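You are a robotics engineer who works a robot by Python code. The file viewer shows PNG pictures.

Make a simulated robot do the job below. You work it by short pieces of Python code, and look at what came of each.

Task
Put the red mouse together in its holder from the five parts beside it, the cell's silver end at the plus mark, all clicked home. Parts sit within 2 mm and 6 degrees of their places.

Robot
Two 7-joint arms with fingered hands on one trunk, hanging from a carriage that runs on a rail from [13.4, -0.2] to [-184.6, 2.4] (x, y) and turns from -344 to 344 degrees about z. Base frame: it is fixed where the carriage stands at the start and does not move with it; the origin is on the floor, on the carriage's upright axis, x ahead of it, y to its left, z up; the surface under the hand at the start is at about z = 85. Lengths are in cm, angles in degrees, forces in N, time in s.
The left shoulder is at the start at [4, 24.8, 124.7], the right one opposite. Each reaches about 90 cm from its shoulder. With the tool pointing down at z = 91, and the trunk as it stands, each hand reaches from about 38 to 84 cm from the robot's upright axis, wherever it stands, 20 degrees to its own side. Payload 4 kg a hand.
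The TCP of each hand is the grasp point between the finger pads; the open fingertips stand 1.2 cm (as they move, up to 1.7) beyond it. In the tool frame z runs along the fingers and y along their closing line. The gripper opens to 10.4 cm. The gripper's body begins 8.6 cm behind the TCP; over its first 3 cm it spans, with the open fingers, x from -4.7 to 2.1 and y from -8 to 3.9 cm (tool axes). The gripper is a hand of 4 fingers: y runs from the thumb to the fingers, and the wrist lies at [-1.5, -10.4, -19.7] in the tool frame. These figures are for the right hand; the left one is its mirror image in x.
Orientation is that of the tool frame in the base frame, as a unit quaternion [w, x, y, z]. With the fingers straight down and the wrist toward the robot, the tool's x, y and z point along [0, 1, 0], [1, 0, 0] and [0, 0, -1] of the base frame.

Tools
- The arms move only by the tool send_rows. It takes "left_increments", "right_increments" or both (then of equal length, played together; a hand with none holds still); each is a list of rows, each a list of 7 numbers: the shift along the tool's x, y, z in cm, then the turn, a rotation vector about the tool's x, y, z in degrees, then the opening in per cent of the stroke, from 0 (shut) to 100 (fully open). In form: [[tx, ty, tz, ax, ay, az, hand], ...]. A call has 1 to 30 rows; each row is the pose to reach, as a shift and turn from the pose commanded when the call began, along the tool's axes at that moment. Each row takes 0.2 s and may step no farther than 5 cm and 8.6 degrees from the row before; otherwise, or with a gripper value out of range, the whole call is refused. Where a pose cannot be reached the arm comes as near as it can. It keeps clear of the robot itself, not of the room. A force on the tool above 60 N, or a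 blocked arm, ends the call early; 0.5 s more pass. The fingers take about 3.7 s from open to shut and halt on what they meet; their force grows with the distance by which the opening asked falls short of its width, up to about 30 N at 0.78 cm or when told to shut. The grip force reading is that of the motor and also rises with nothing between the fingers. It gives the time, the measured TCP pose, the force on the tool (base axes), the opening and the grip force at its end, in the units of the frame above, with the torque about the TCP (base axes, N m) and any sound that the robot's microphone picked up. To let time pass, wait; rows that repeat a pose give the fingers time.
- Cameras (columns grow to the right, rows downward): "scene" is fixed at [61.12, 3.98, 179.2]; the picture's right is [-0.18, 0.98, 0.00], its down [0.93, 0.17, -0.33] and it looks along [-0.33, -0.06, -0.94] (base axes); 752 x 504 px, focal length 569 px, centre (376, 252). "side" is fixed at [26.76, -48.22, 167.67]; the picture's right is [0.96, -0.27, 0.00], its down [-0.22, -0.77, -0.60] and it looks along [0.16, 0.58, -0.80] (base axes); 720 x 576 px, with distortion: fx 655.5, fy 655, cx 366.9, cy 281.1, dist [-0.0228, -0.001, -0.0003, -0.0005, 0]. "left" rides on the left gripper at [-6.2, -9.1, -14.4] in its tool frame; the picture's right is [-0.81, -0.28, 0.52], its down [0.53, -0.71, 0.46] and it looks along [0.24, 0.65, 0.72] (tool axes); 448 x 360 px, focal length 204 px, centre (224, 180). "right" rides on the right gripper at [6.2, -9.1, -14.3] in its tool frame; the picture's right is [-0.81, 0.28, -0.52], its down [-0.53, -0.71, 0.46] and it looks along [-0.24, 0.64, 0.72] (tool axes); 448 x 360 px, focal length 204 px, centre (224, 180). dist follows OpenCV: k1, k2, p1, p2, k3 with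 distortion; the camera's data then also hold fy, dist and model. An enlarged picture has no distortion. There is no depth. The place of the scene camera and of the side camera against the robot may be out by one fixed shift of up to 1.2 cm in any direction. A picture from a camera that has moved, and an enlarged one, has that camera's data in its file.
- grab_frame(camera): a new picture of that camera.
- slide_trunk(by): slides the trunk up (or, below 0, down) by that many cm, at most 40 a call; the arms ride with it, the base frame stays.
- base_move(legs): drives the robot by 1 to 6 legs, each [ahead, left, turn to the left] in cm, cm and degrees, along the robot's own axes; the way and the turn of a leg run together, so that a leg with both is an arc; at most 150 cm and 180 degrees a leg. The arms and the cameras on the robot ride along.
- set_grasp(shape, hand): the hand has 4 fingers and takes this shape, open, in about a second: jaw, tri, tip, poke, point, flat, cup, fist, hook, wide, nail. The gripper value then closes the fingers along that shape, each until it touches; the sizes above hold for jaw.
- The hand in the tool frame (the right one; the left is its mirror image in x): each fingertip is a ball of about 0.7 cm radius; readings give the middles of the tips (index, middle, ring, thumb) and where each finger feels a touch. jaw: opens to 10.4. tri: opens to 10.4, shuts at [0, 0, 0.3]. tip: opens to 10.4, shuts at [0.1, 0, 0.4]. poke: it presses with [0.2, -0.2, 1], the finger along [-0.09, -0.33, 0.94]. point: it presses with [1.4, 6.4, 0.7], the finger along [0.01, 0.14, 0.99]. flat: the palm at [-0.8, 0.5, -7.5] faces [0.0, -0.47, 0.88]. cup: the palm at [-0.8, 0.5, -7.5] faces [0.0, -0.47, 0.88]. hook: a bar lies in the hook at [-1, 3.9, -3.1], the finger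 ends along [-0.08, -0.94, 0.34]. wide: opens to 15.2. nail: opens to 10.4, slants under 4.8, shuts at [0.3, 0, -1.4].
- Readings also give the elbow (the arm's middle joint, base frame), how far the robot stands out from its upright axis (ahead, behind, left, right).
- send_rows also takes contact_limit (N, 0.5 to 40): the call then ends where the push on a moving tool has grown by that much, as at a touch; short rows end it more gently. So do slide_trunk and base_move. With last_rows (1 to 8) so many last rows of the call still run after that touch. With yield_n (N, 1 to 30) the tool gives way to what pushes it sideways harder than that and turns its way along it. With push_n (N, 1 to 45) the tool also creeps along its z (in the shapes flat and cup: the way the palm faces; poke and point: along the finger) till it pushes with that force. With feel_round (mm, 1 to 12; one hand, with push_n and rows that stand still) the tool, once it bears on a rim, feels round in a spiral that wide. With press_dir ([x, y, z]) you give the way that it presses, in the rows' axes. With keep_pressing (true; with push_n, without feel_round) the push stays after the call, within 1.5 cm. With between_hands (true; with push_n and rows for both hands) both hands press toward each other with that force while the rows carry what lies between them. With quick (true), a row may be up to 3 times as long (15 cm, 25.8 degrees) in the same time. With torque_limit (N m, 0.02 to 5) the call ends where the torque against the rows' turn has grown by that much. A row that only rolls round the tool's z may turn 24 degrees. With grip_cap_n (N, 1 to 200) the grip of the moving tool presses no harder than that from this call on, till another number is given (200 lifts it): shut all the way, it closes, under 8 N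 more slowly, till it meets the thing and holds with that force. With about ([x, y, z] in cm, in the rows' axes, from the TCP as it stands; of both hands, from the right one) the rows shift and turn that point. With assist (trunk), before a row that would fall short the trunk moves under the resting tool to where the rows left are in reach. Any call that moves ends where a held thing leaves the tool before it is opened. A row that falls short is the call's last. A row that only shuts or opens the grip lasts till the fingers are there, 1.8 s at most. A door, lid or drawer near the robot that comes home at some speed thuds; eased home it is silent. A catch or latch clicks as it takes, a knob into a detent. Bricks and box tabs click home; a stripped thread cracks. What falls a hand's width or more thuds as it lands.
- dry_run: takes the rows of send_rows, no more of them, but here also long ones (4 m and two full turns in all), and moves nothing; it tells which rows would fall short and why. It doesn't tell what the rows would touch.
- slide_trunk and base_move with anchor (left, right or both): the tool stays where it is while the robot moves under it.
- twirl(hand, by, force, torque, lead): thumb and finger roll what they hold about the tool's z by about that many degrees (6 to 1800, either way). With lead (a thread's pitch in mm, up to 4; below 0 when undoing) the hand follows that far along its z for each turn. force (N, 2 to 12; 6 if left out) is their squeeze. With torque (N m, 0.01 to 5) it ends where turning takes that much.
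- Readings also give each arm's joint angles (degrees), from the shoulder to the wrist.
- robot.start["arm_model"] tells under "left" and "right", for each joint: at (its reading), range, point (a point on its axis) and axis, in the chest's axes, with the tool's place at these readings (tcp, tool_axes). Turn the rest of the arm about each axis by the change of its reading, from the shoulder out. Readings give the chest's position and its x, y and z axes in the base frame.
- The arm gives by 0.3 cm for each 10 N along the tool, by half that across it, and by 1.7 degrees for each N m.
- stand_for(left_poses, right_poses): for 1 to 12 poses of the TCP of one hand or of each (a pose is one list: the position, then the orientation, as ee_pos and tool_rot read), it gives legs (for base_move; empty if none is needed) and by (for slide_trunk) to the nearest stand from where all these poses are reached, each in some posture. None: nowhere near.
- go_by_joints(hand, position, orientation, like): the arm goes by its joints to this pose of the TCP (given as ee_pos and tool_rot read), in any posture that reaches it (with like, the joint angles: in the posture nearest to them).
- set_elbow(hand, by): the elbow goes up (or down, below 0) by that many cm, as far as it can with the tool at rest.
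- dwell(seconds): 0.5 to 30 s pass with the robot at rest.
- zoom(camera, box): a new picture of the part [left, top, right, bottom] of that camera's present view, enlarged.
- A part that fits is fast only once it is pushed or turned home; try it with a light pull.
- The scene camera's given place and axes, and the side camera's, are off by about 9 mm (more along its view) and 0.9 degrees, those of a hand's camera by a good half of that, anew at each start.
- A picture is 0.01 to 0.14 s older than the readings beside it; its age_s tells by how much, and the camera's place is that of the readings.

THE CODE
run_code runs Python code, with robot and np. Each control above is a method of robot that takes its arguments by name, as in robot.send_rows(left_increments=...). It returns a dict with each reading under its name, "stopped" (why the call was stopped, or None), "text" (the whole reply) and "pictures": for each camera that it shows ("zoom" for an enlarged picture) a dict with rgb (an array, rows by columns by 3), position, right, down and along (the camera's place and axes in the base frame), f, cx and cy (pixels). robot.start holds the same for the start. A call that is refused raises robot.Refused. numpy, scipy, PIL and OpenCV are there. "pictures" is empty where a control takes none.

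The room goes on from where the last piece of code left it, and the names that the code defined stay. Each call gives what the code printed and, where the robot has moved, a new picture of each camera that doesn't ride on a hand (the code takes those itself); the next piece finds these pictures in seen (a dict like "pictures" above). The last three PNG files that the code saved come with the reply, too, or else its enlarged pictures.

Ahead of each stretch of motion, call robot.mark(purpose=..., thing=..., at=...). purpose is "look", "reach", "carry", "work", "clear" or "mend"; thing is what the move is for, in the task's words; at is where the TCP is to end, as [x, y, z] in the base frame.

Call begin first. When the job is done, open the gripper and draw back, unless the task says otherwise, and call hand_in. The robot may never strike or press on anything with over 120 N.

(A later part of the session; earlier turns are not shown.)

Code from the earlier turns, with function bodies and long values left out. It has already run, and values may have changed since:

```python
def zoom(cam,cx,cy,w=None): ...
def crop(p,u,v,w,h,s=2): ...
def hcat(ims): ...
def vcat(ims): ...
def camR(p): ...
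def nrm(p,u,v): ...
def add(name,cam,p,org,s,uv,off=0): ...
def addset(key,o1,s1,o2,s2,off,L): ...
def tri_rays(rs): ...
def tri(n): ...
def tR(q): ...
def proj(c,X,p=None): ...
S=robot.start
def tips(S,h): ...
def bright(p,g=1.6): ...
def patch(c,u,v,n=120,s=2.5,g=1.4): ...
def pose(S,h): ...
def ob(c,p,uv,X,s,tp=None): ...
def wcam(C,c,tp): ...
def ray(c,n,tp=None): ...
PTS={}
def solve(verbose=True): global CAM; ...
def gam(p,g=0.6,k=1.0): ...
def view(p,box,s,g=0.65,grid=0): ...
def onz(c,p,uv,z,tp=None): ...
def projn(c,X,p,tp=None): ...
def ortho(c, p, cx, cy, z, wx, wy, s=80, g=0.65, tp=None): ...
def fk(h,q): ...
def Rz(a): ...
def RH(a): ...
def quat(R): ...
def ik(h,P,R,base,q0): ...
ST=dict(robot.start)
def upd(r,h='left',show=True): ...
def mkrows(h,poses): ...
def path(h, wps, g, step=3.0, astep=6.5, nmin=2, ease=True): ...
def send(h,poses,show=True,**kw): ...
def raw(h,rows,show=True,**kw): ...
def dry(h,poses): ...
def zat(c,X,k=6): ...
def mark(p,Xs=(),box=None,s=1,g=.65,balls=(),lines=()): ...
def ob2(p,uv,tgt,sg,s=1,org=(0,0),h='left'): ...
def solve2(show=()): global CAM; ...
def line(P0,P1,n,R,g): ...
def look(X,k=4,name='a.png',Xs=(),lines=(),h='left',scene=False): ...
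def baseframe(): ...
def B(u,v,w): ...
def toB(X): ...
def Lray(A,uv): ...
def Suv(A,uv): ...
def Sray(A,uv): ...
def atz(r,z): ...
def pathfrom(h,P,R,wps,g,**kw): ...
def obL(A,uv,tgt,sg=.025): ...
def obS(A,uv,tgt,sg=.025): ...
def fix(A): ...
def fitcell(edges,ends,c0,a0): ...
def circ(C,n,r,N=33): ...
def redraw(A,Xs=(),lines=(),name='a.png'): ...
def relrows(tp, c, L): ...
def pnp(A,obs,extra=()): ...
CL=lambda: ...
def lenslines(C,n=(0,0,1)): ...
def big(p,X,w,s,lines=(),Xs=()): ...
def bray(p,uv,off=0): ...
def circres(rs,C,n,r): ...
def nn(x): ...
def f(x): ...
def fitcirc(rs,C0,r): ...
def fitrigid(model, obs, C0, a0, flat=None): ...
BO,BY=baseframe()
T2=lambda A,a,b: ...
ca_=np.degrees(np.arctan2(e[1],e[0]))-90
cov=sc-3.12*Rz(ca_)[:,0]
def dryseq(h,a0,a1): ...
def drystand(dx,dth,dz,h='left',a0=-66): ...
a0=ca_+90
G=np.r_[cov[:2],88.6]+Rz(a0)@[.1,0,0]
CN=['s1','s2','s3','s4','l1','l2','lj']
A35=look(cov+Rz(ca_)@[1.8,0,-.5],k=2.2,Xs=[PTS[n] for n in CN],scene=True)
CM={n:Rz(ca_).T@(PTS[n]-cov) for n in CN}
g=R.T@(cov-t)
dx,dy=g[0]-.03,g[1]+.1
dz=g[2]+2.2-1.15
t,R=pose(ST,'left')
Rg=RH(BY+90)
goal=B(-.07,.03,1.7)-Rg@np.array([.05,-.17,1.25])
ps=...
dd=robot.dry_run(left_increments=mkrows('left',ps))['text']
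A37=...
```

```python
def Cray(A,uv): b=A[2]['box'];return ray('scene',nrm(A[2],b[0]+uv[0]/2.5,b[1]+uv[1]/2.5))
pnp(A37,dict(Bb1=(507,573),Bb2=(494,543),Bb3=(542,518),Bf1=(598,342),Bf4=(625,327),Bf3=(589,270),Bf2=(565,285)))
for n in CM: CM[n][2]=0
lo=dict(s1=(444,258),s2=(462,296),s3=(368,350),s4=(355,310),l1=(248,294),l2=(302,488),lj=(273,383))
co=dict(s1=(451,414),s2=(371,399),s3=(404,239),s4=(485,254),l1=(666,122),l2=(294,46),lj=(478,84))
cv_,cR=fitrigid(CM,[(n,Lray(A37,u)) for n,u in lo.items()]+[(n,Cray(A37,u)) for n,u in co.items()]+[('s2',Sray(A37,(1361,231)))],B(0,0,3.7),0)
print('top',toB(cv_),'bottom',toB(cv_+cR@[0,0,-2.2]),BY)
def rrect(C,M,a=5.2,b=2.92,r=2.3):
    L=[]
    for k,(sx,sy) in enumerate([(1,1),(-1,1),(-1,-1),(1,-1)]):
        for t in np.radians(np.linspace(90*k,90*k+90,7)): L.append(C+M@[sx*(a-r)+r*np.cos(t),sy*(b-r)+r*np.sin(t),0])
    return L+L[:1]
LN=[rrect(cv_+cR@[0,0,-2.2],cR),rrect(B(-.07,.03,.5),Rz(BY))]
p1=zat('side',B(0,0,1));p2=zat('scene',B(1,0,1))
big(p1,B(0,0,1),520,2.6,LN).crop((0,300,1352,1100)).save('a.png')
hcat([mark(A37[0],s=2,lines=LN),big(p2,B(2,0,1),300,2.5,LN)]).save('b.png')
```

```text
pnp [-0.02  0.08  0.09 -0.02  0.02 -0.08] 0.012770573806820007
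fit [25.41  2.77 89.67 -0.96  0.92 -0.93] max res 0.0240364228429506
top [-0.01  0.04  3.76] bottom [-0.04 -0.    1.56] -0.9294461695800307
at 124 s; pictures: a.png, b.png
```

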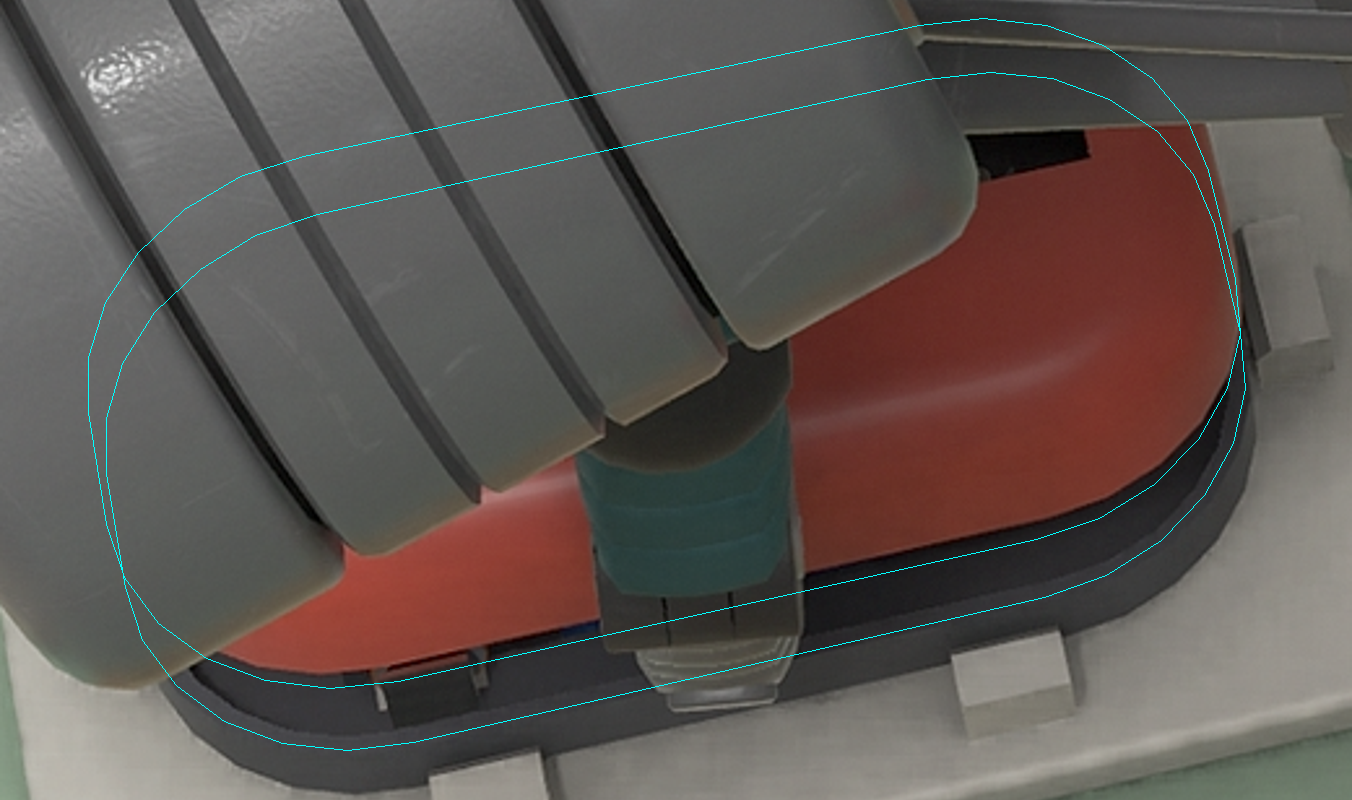

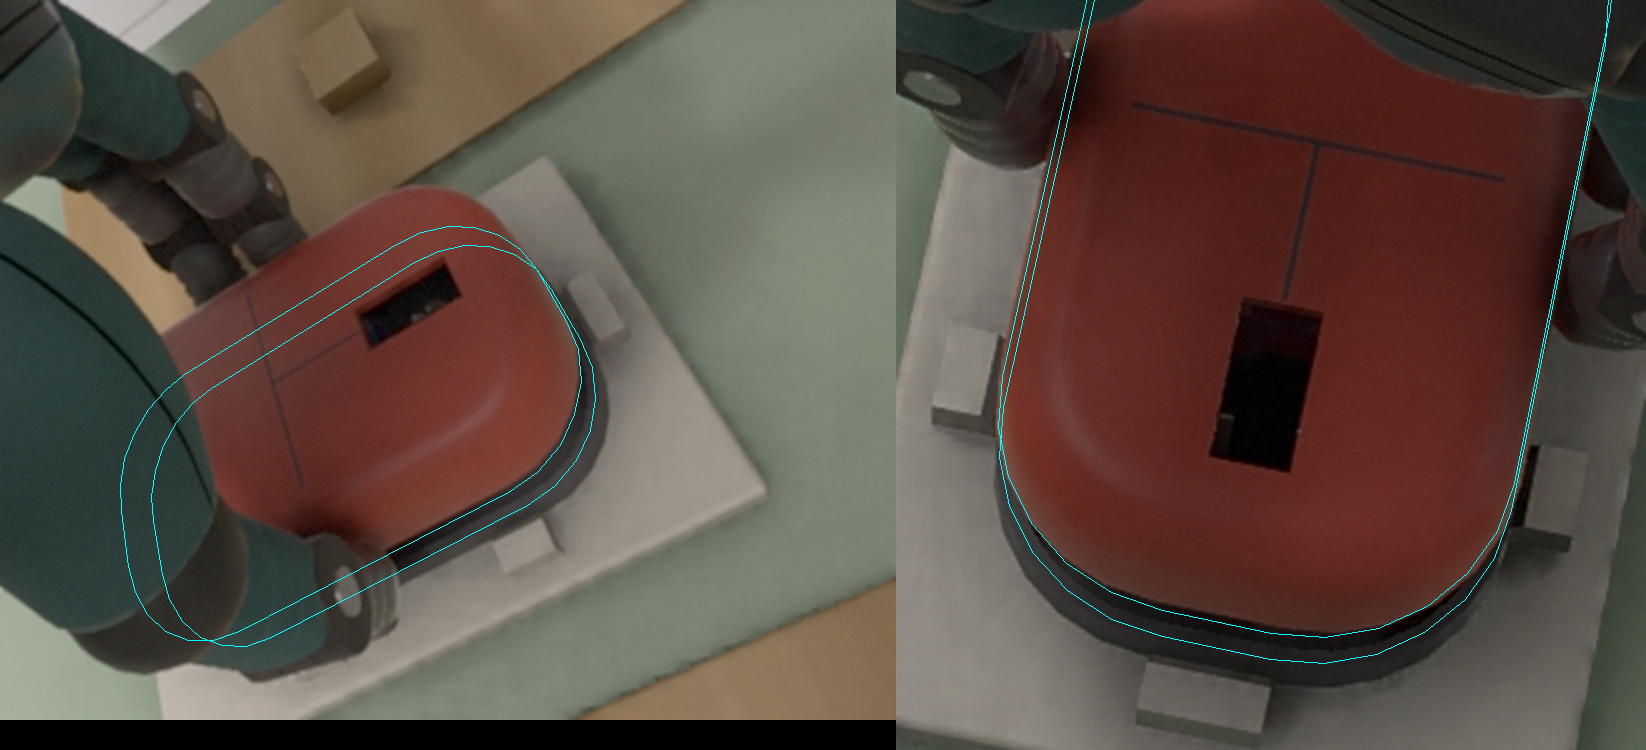

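```python
w=np.zeros(3);d=np.array([-.03,.02])
L=[(np.r_[d,-.3],w,0),(np.r_[d,-.6],w,0)]+[(np.r_[d,-z],w,0) for z in np.arange(.75,1.6,.08)]
r=raw('left',relrows(A37[0]['tp'],cv_,L),contact_limit=3)
def coverlook():
    FX=[B(-.07,.03,2.4)+Rz(BY)@CM[n] for n in CN]
    A=[zat('left',B(3,-.5,1.5),2.2),zat('side',B(0,0,1)),zat('scene',B(1,0,1))]
    big(A[1],B(0,0,1),520,2.6,Xs=FX).crop((0,300,1352,1100)).save('a.png')
    hcat([mark(A[0],s=2),big(A[2],B(2,0,1),300,2.5,Xs=FX)]).save('b.png');return A
A38=coverlook()
```

```text
time: 127.0
left_ee_pos: [25.31, 2.83, 87.23]
left_tool_rot: [-0.002, 0.006, 1.0, 0.0]
left_ft_force: [1.1, -0.7, 0.0]
left_wrist_torque: [0.02, -0.02, 0.01]
left_width: 5.33
left_grip_force: 7.6
left_shape: tri
left_fingertips: [[-0.8, 3.3, 0.32], [0.83, 3.33, 0.38], [2.53, -0.42, -6.61], [0.02, -3.63, 0.26]]
left_touch: [[-0.85, 2.74, 0.42], [0.76, 2.79, 0.37], -, [-0.05, -3.09, 0.29]]
left_joint angles: [45.0, 23.1, -76.8, 78.4, 40.6, -111.9, 163.1]
left_elbow: [12.47, 24.41, 117.11]
left joints allow a turn about the tool's z of: [360.0, -10.0]
robot x, y, heading: [-24.17, 0.45, -19.7]
chest position: [-23.87, 0.35, 138.62]
heard: snap
stopped in row 13 (left hand): the force on the tool changed by as much as was asked; the commanded pose now lies on the row's line, as far along as the tool got
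heading 89.31 zaxis [-0.  0. -1.] tips [[26.15, 6.12, 86.91], [25.25, -0.8, 86.97]]
at 127 s; pictures: scene, side, a.png, b.png
```

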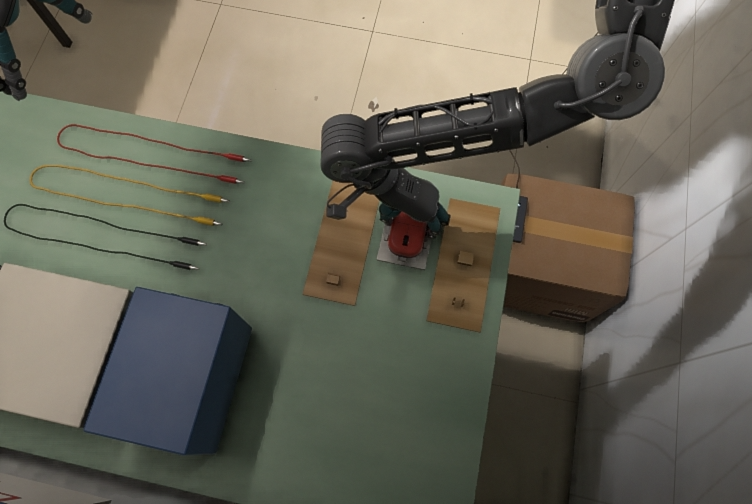

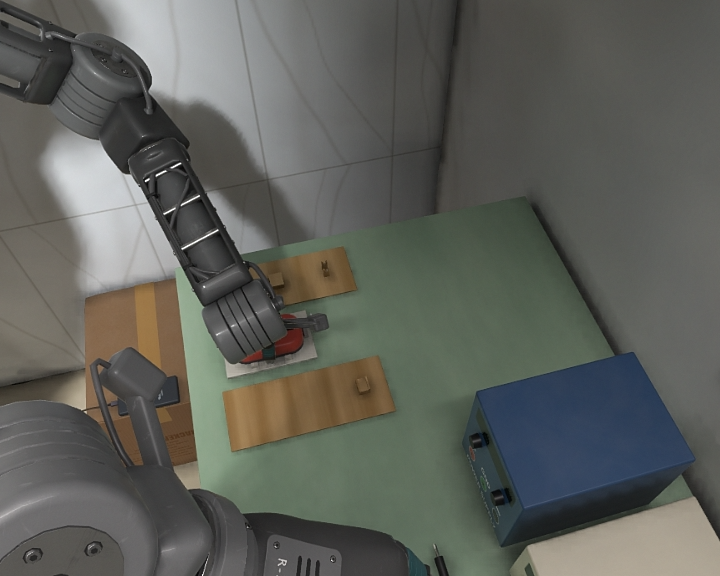

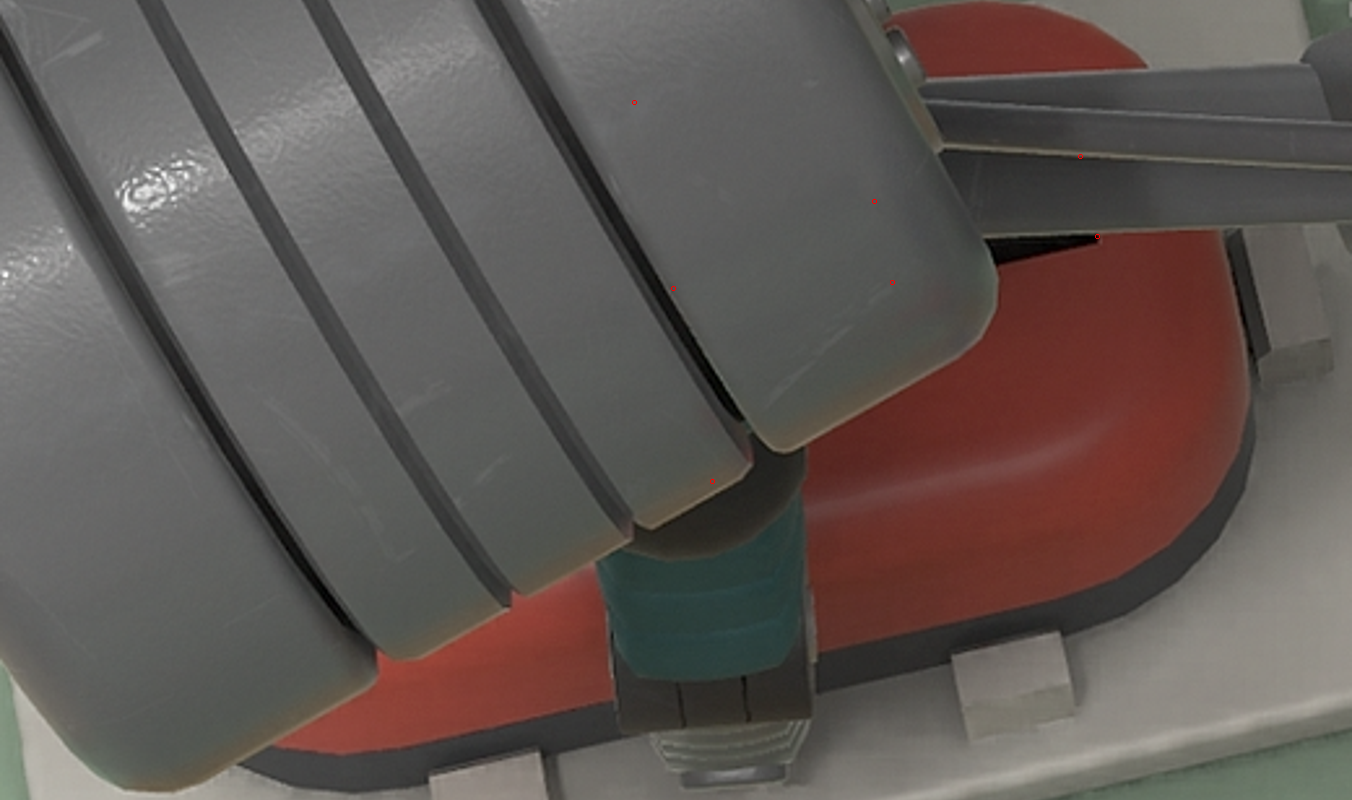

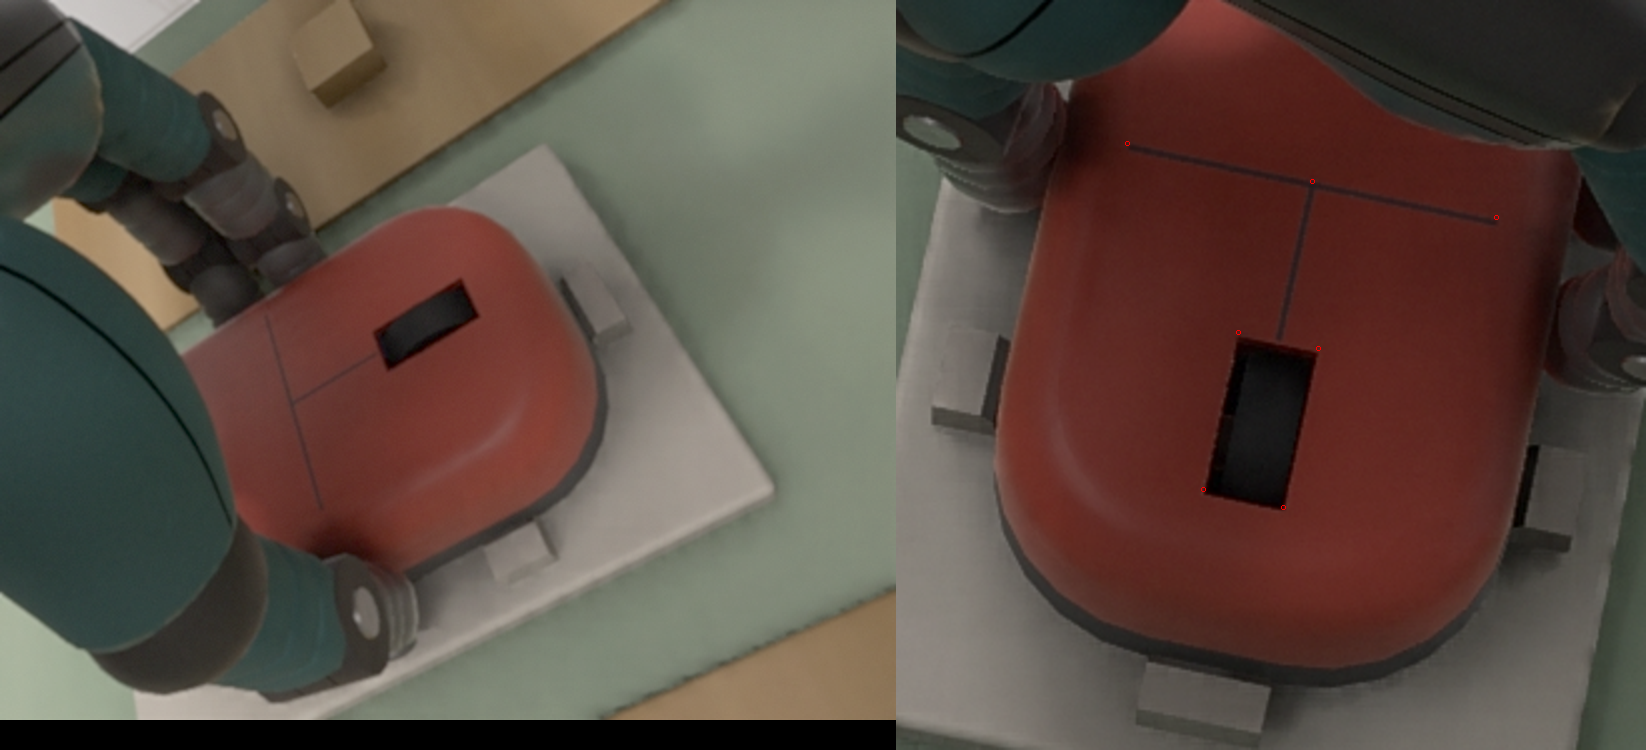

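```python
t,R=pose(ST,'left')
robot.mark(purpose='work',thing='red cover',at=list(map(float,t)))
r=raw('left',[[0,0,0,0,0,0,0]]*5,push_n=12,grip_cap_n=14)
A39=coverlook()
```

```text
time: 128.2
left_ee_pos: [25.54, 2.89, 87.17]
left_tool_rot: [-0.001, 0.005, 1.0, 0.0]
left_ft_force: [-2.0, -0.3, 12.5]
left_mean force: [-0.7, -0.89, 9.52]
left_wrist_torque: [-0.05, 0.01, -0.01]
left_width: 5.25
left_grip_force: 14.4
left_shape: tri
left_fingertips: [[-0.81, 3.16, 0.33], [0.83, 3.16, 0.31], [2.53, -0.42, -6.61], [0.05, -3.61, 0.25]]
left_touch: [[-0.79, 2.7, 0.42], [0.87, 2.75, 0.35], -, [0.13, -3.14, 0.3]]
left_joint angles: [44.8, 23.0, -76.7, 78.0, 40.4, -111.5, 163.1]
left_elbow: [12.44, 24.52, 117.14]
left joints allow a turn about the tool's z of: [360.0, -10.0]
robot x, y, heading: [-24.17, 0.45, -19.7]
chest position: [-23.83, 0.35, 138.63]
heading 89.43 zaxis [-0.  0. -1.] tips [[26.38, 6.04, 86.84], [25.45, -0.72, 86.92]]
at 128 s; pictures: scene, side, a.png, b.png
```

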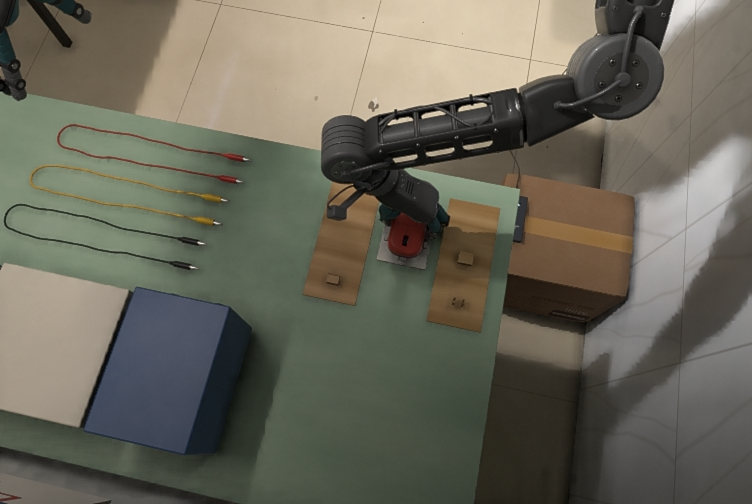

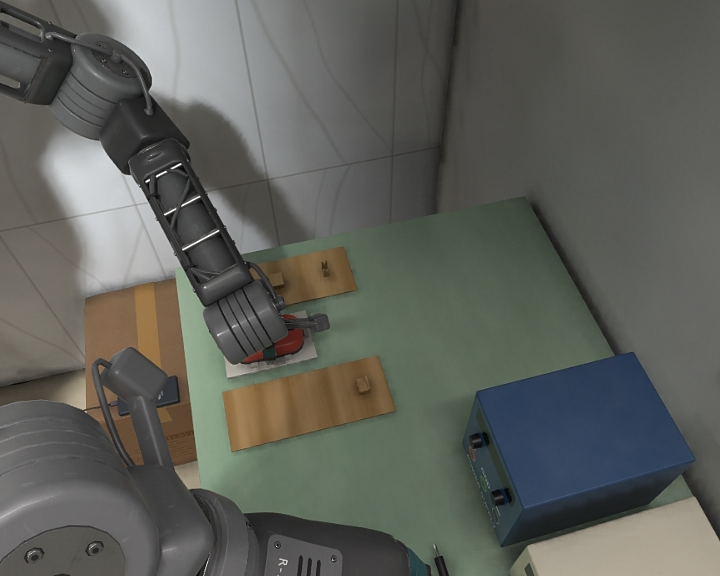

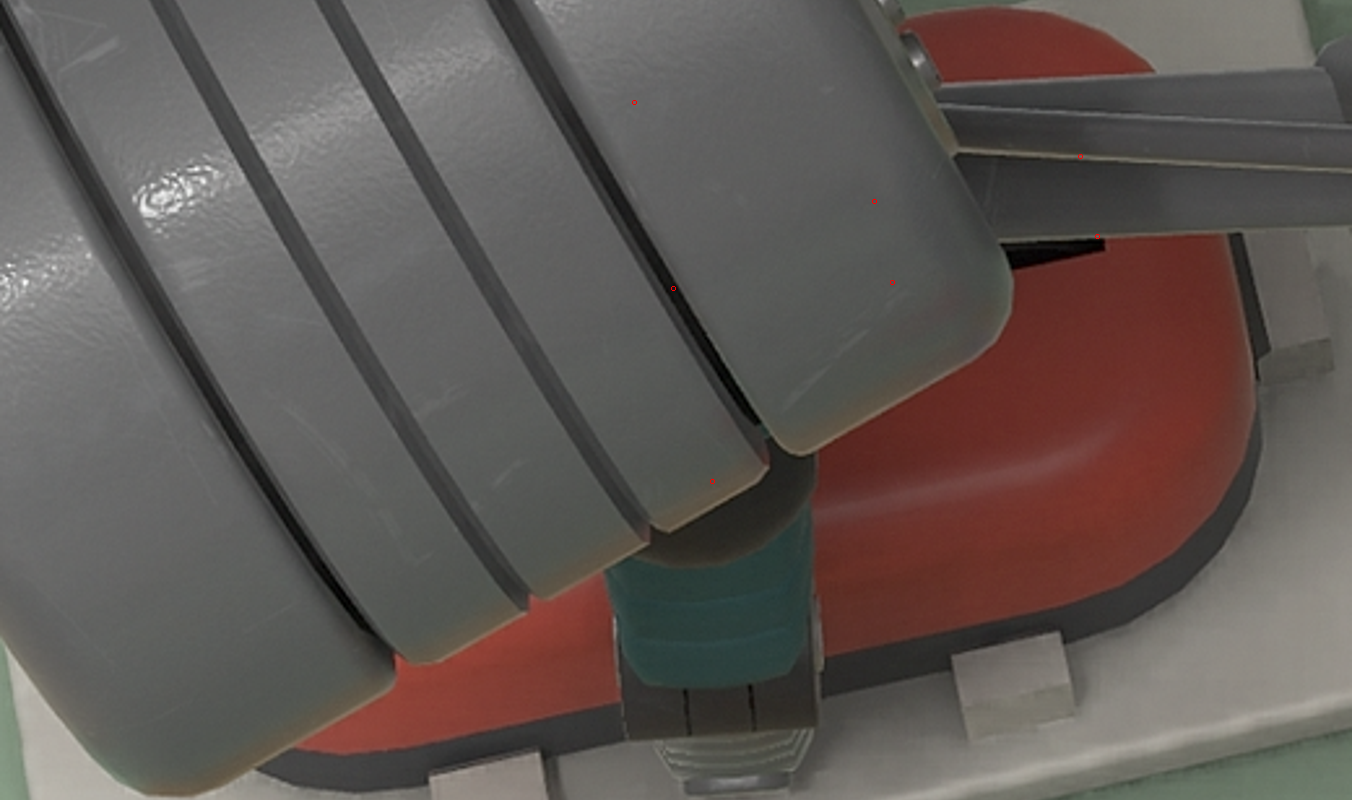

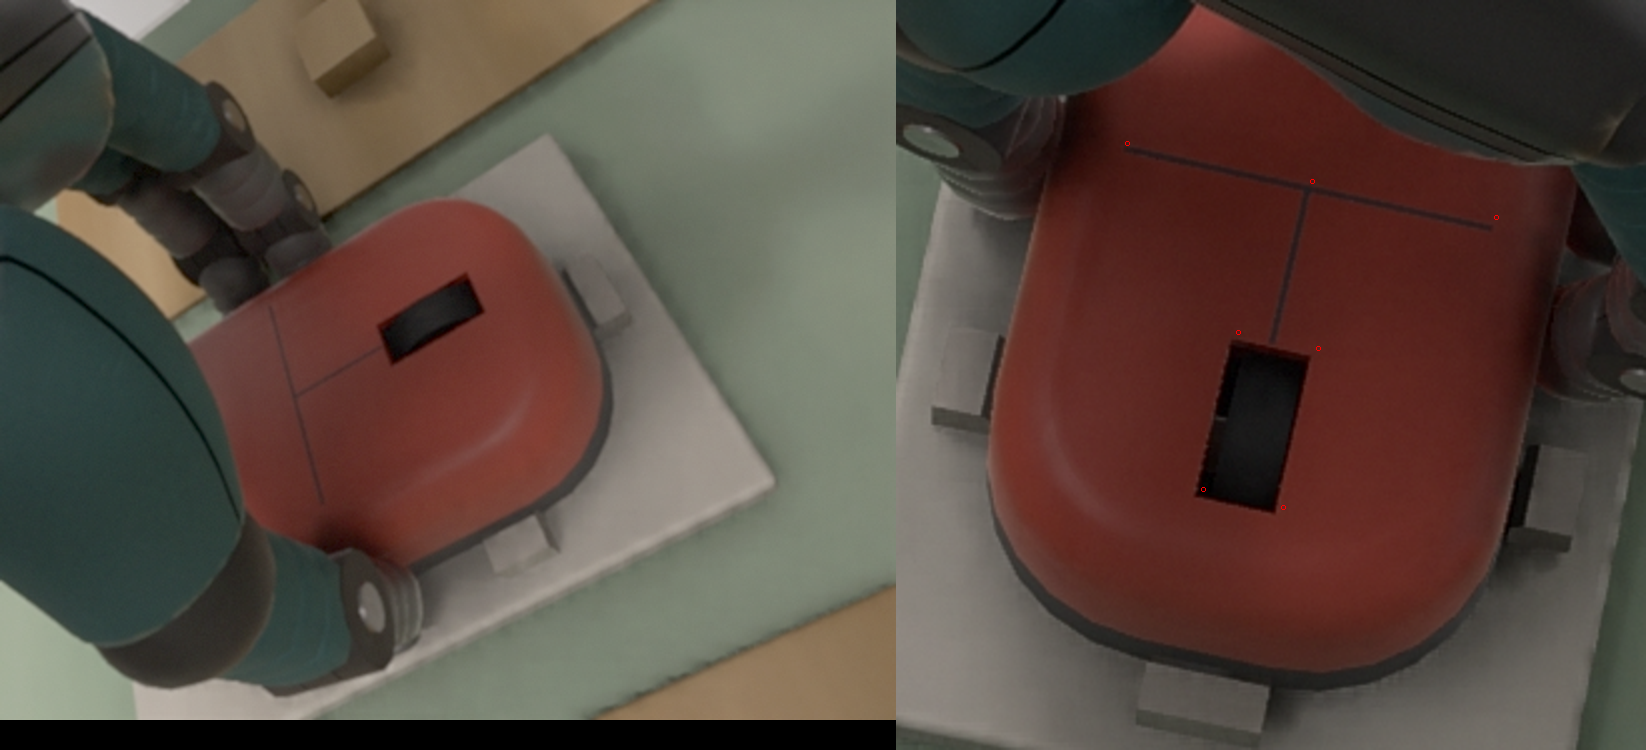

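```python
robot.mark(purpose='clear',thing='red cover',at=[24,15,102])
r=raw('left',[[0,0,-.35,0,0,0,0],[0,0,-.35,0,0,0,70]],show=False);print(r['stopped'],r.get('heard'),r['left_width'])
t,R=pose(ST,'left')
ps=path('left',[(t+[0,0,3.5],R),(t+[0,1.5,7],RH(80)),([24,15,102],RH(50))],80,step=2.4)
dd=robot.dry_run(left_increments=mkrows('left',ps))['text'];print(dd)
if dd.startswith('every'):
    r=send('left',ps)
    ZB=[zat(c,B(0,0,1)) for c in ['scene','side']]
    hcat([big(ZB[0],B(0,0,1),480,1.7),big(ZB[1],B(0,0,1),560,1.7)]).save('a.png')
```

```text
None None 7.13
every row is in reach
left fingertips at the last pose, as now bent (base frame): [[27.3, 17.8, 101.7], [26.0, 18.9, 101.7], [21.5, 16.1, 107.6], [21.0, 11.6, 101.7]]
time: 132.3
left_ee_pos: [23.83, 15.0, 102.18]
left_tool_rot: [0.002, 0.344, 0.939, -0.001]
left_ft_force: [0.8, 0.1, -0.4]
left_wrist_torque: [0.0, 0.02, 0.0]
left_width: 8.13
left_grip_force: 0.0
left_shape: tri
left_fingertips: [[-0.78, 4.76, 0.43], [0.76, 4.85, 0.47], [2.51, -0.69, -5.48], [0.0, -4.96, 0.25]]
left_joint angles: [61.2, 60.9, -89.5, 127.6, 38.6, -107.0, 137.1]
left_elbow: [12.3, 42.33, 129.54]
left joints allow a turn about the tool's z of: [100.0, -40.0]
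robot x, y, heading: [-24.17, 0.45, -19.7]
chest position: [-24.01, 0.32, 138.65]
heading 49.76 zaxis [ 0. -0. -1.] tips [[27.5, 18.13, 101.75], [20.63, 11.21, 101.93]]
at 132 s; pictures: scene, side, a.png
```

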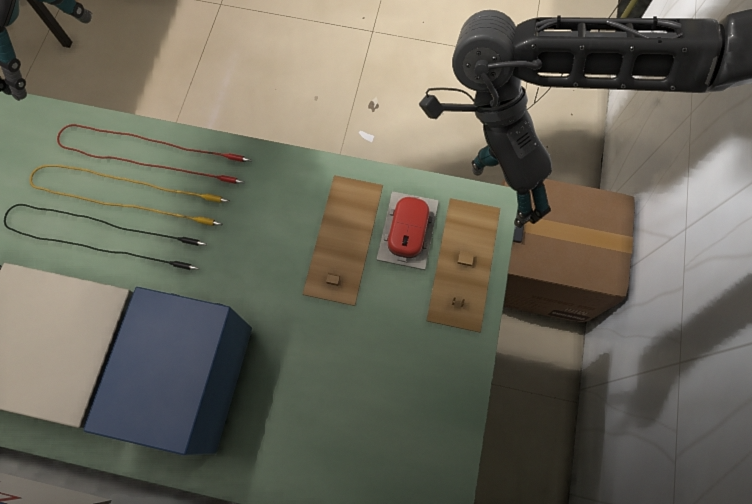

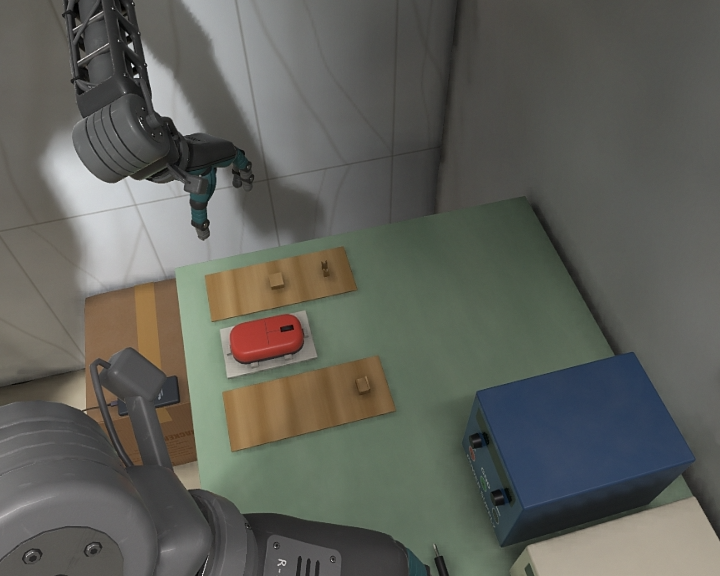

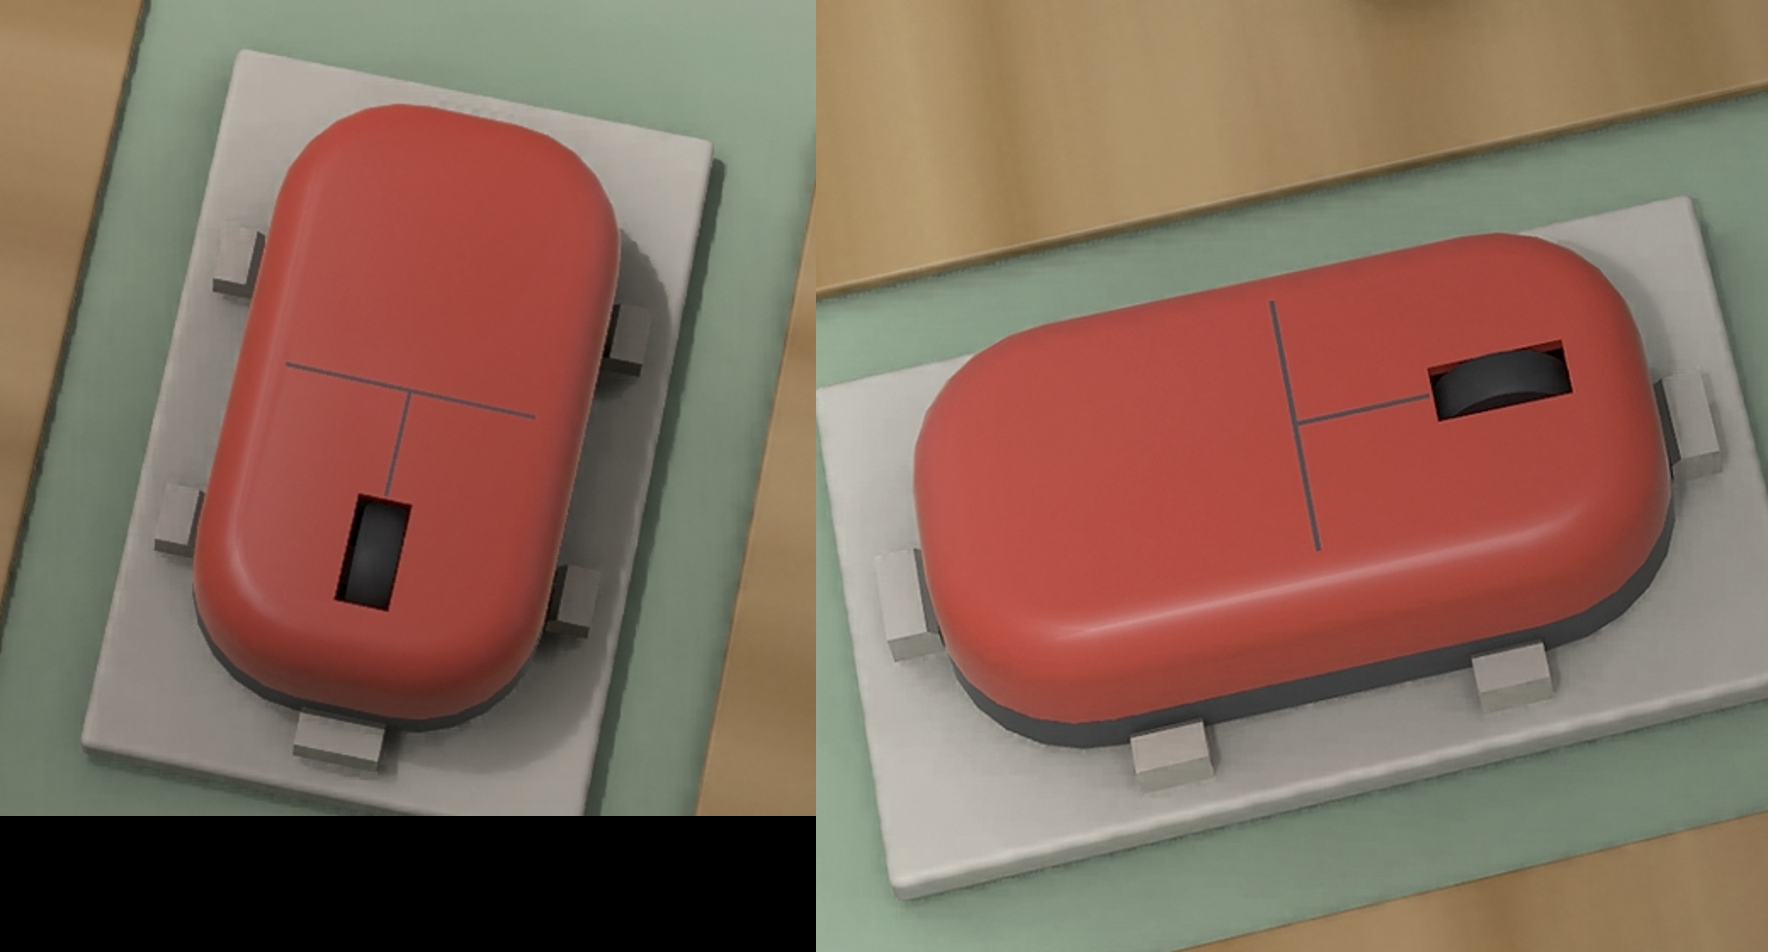

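Request:
hand_in()

```text
Handed in.
```

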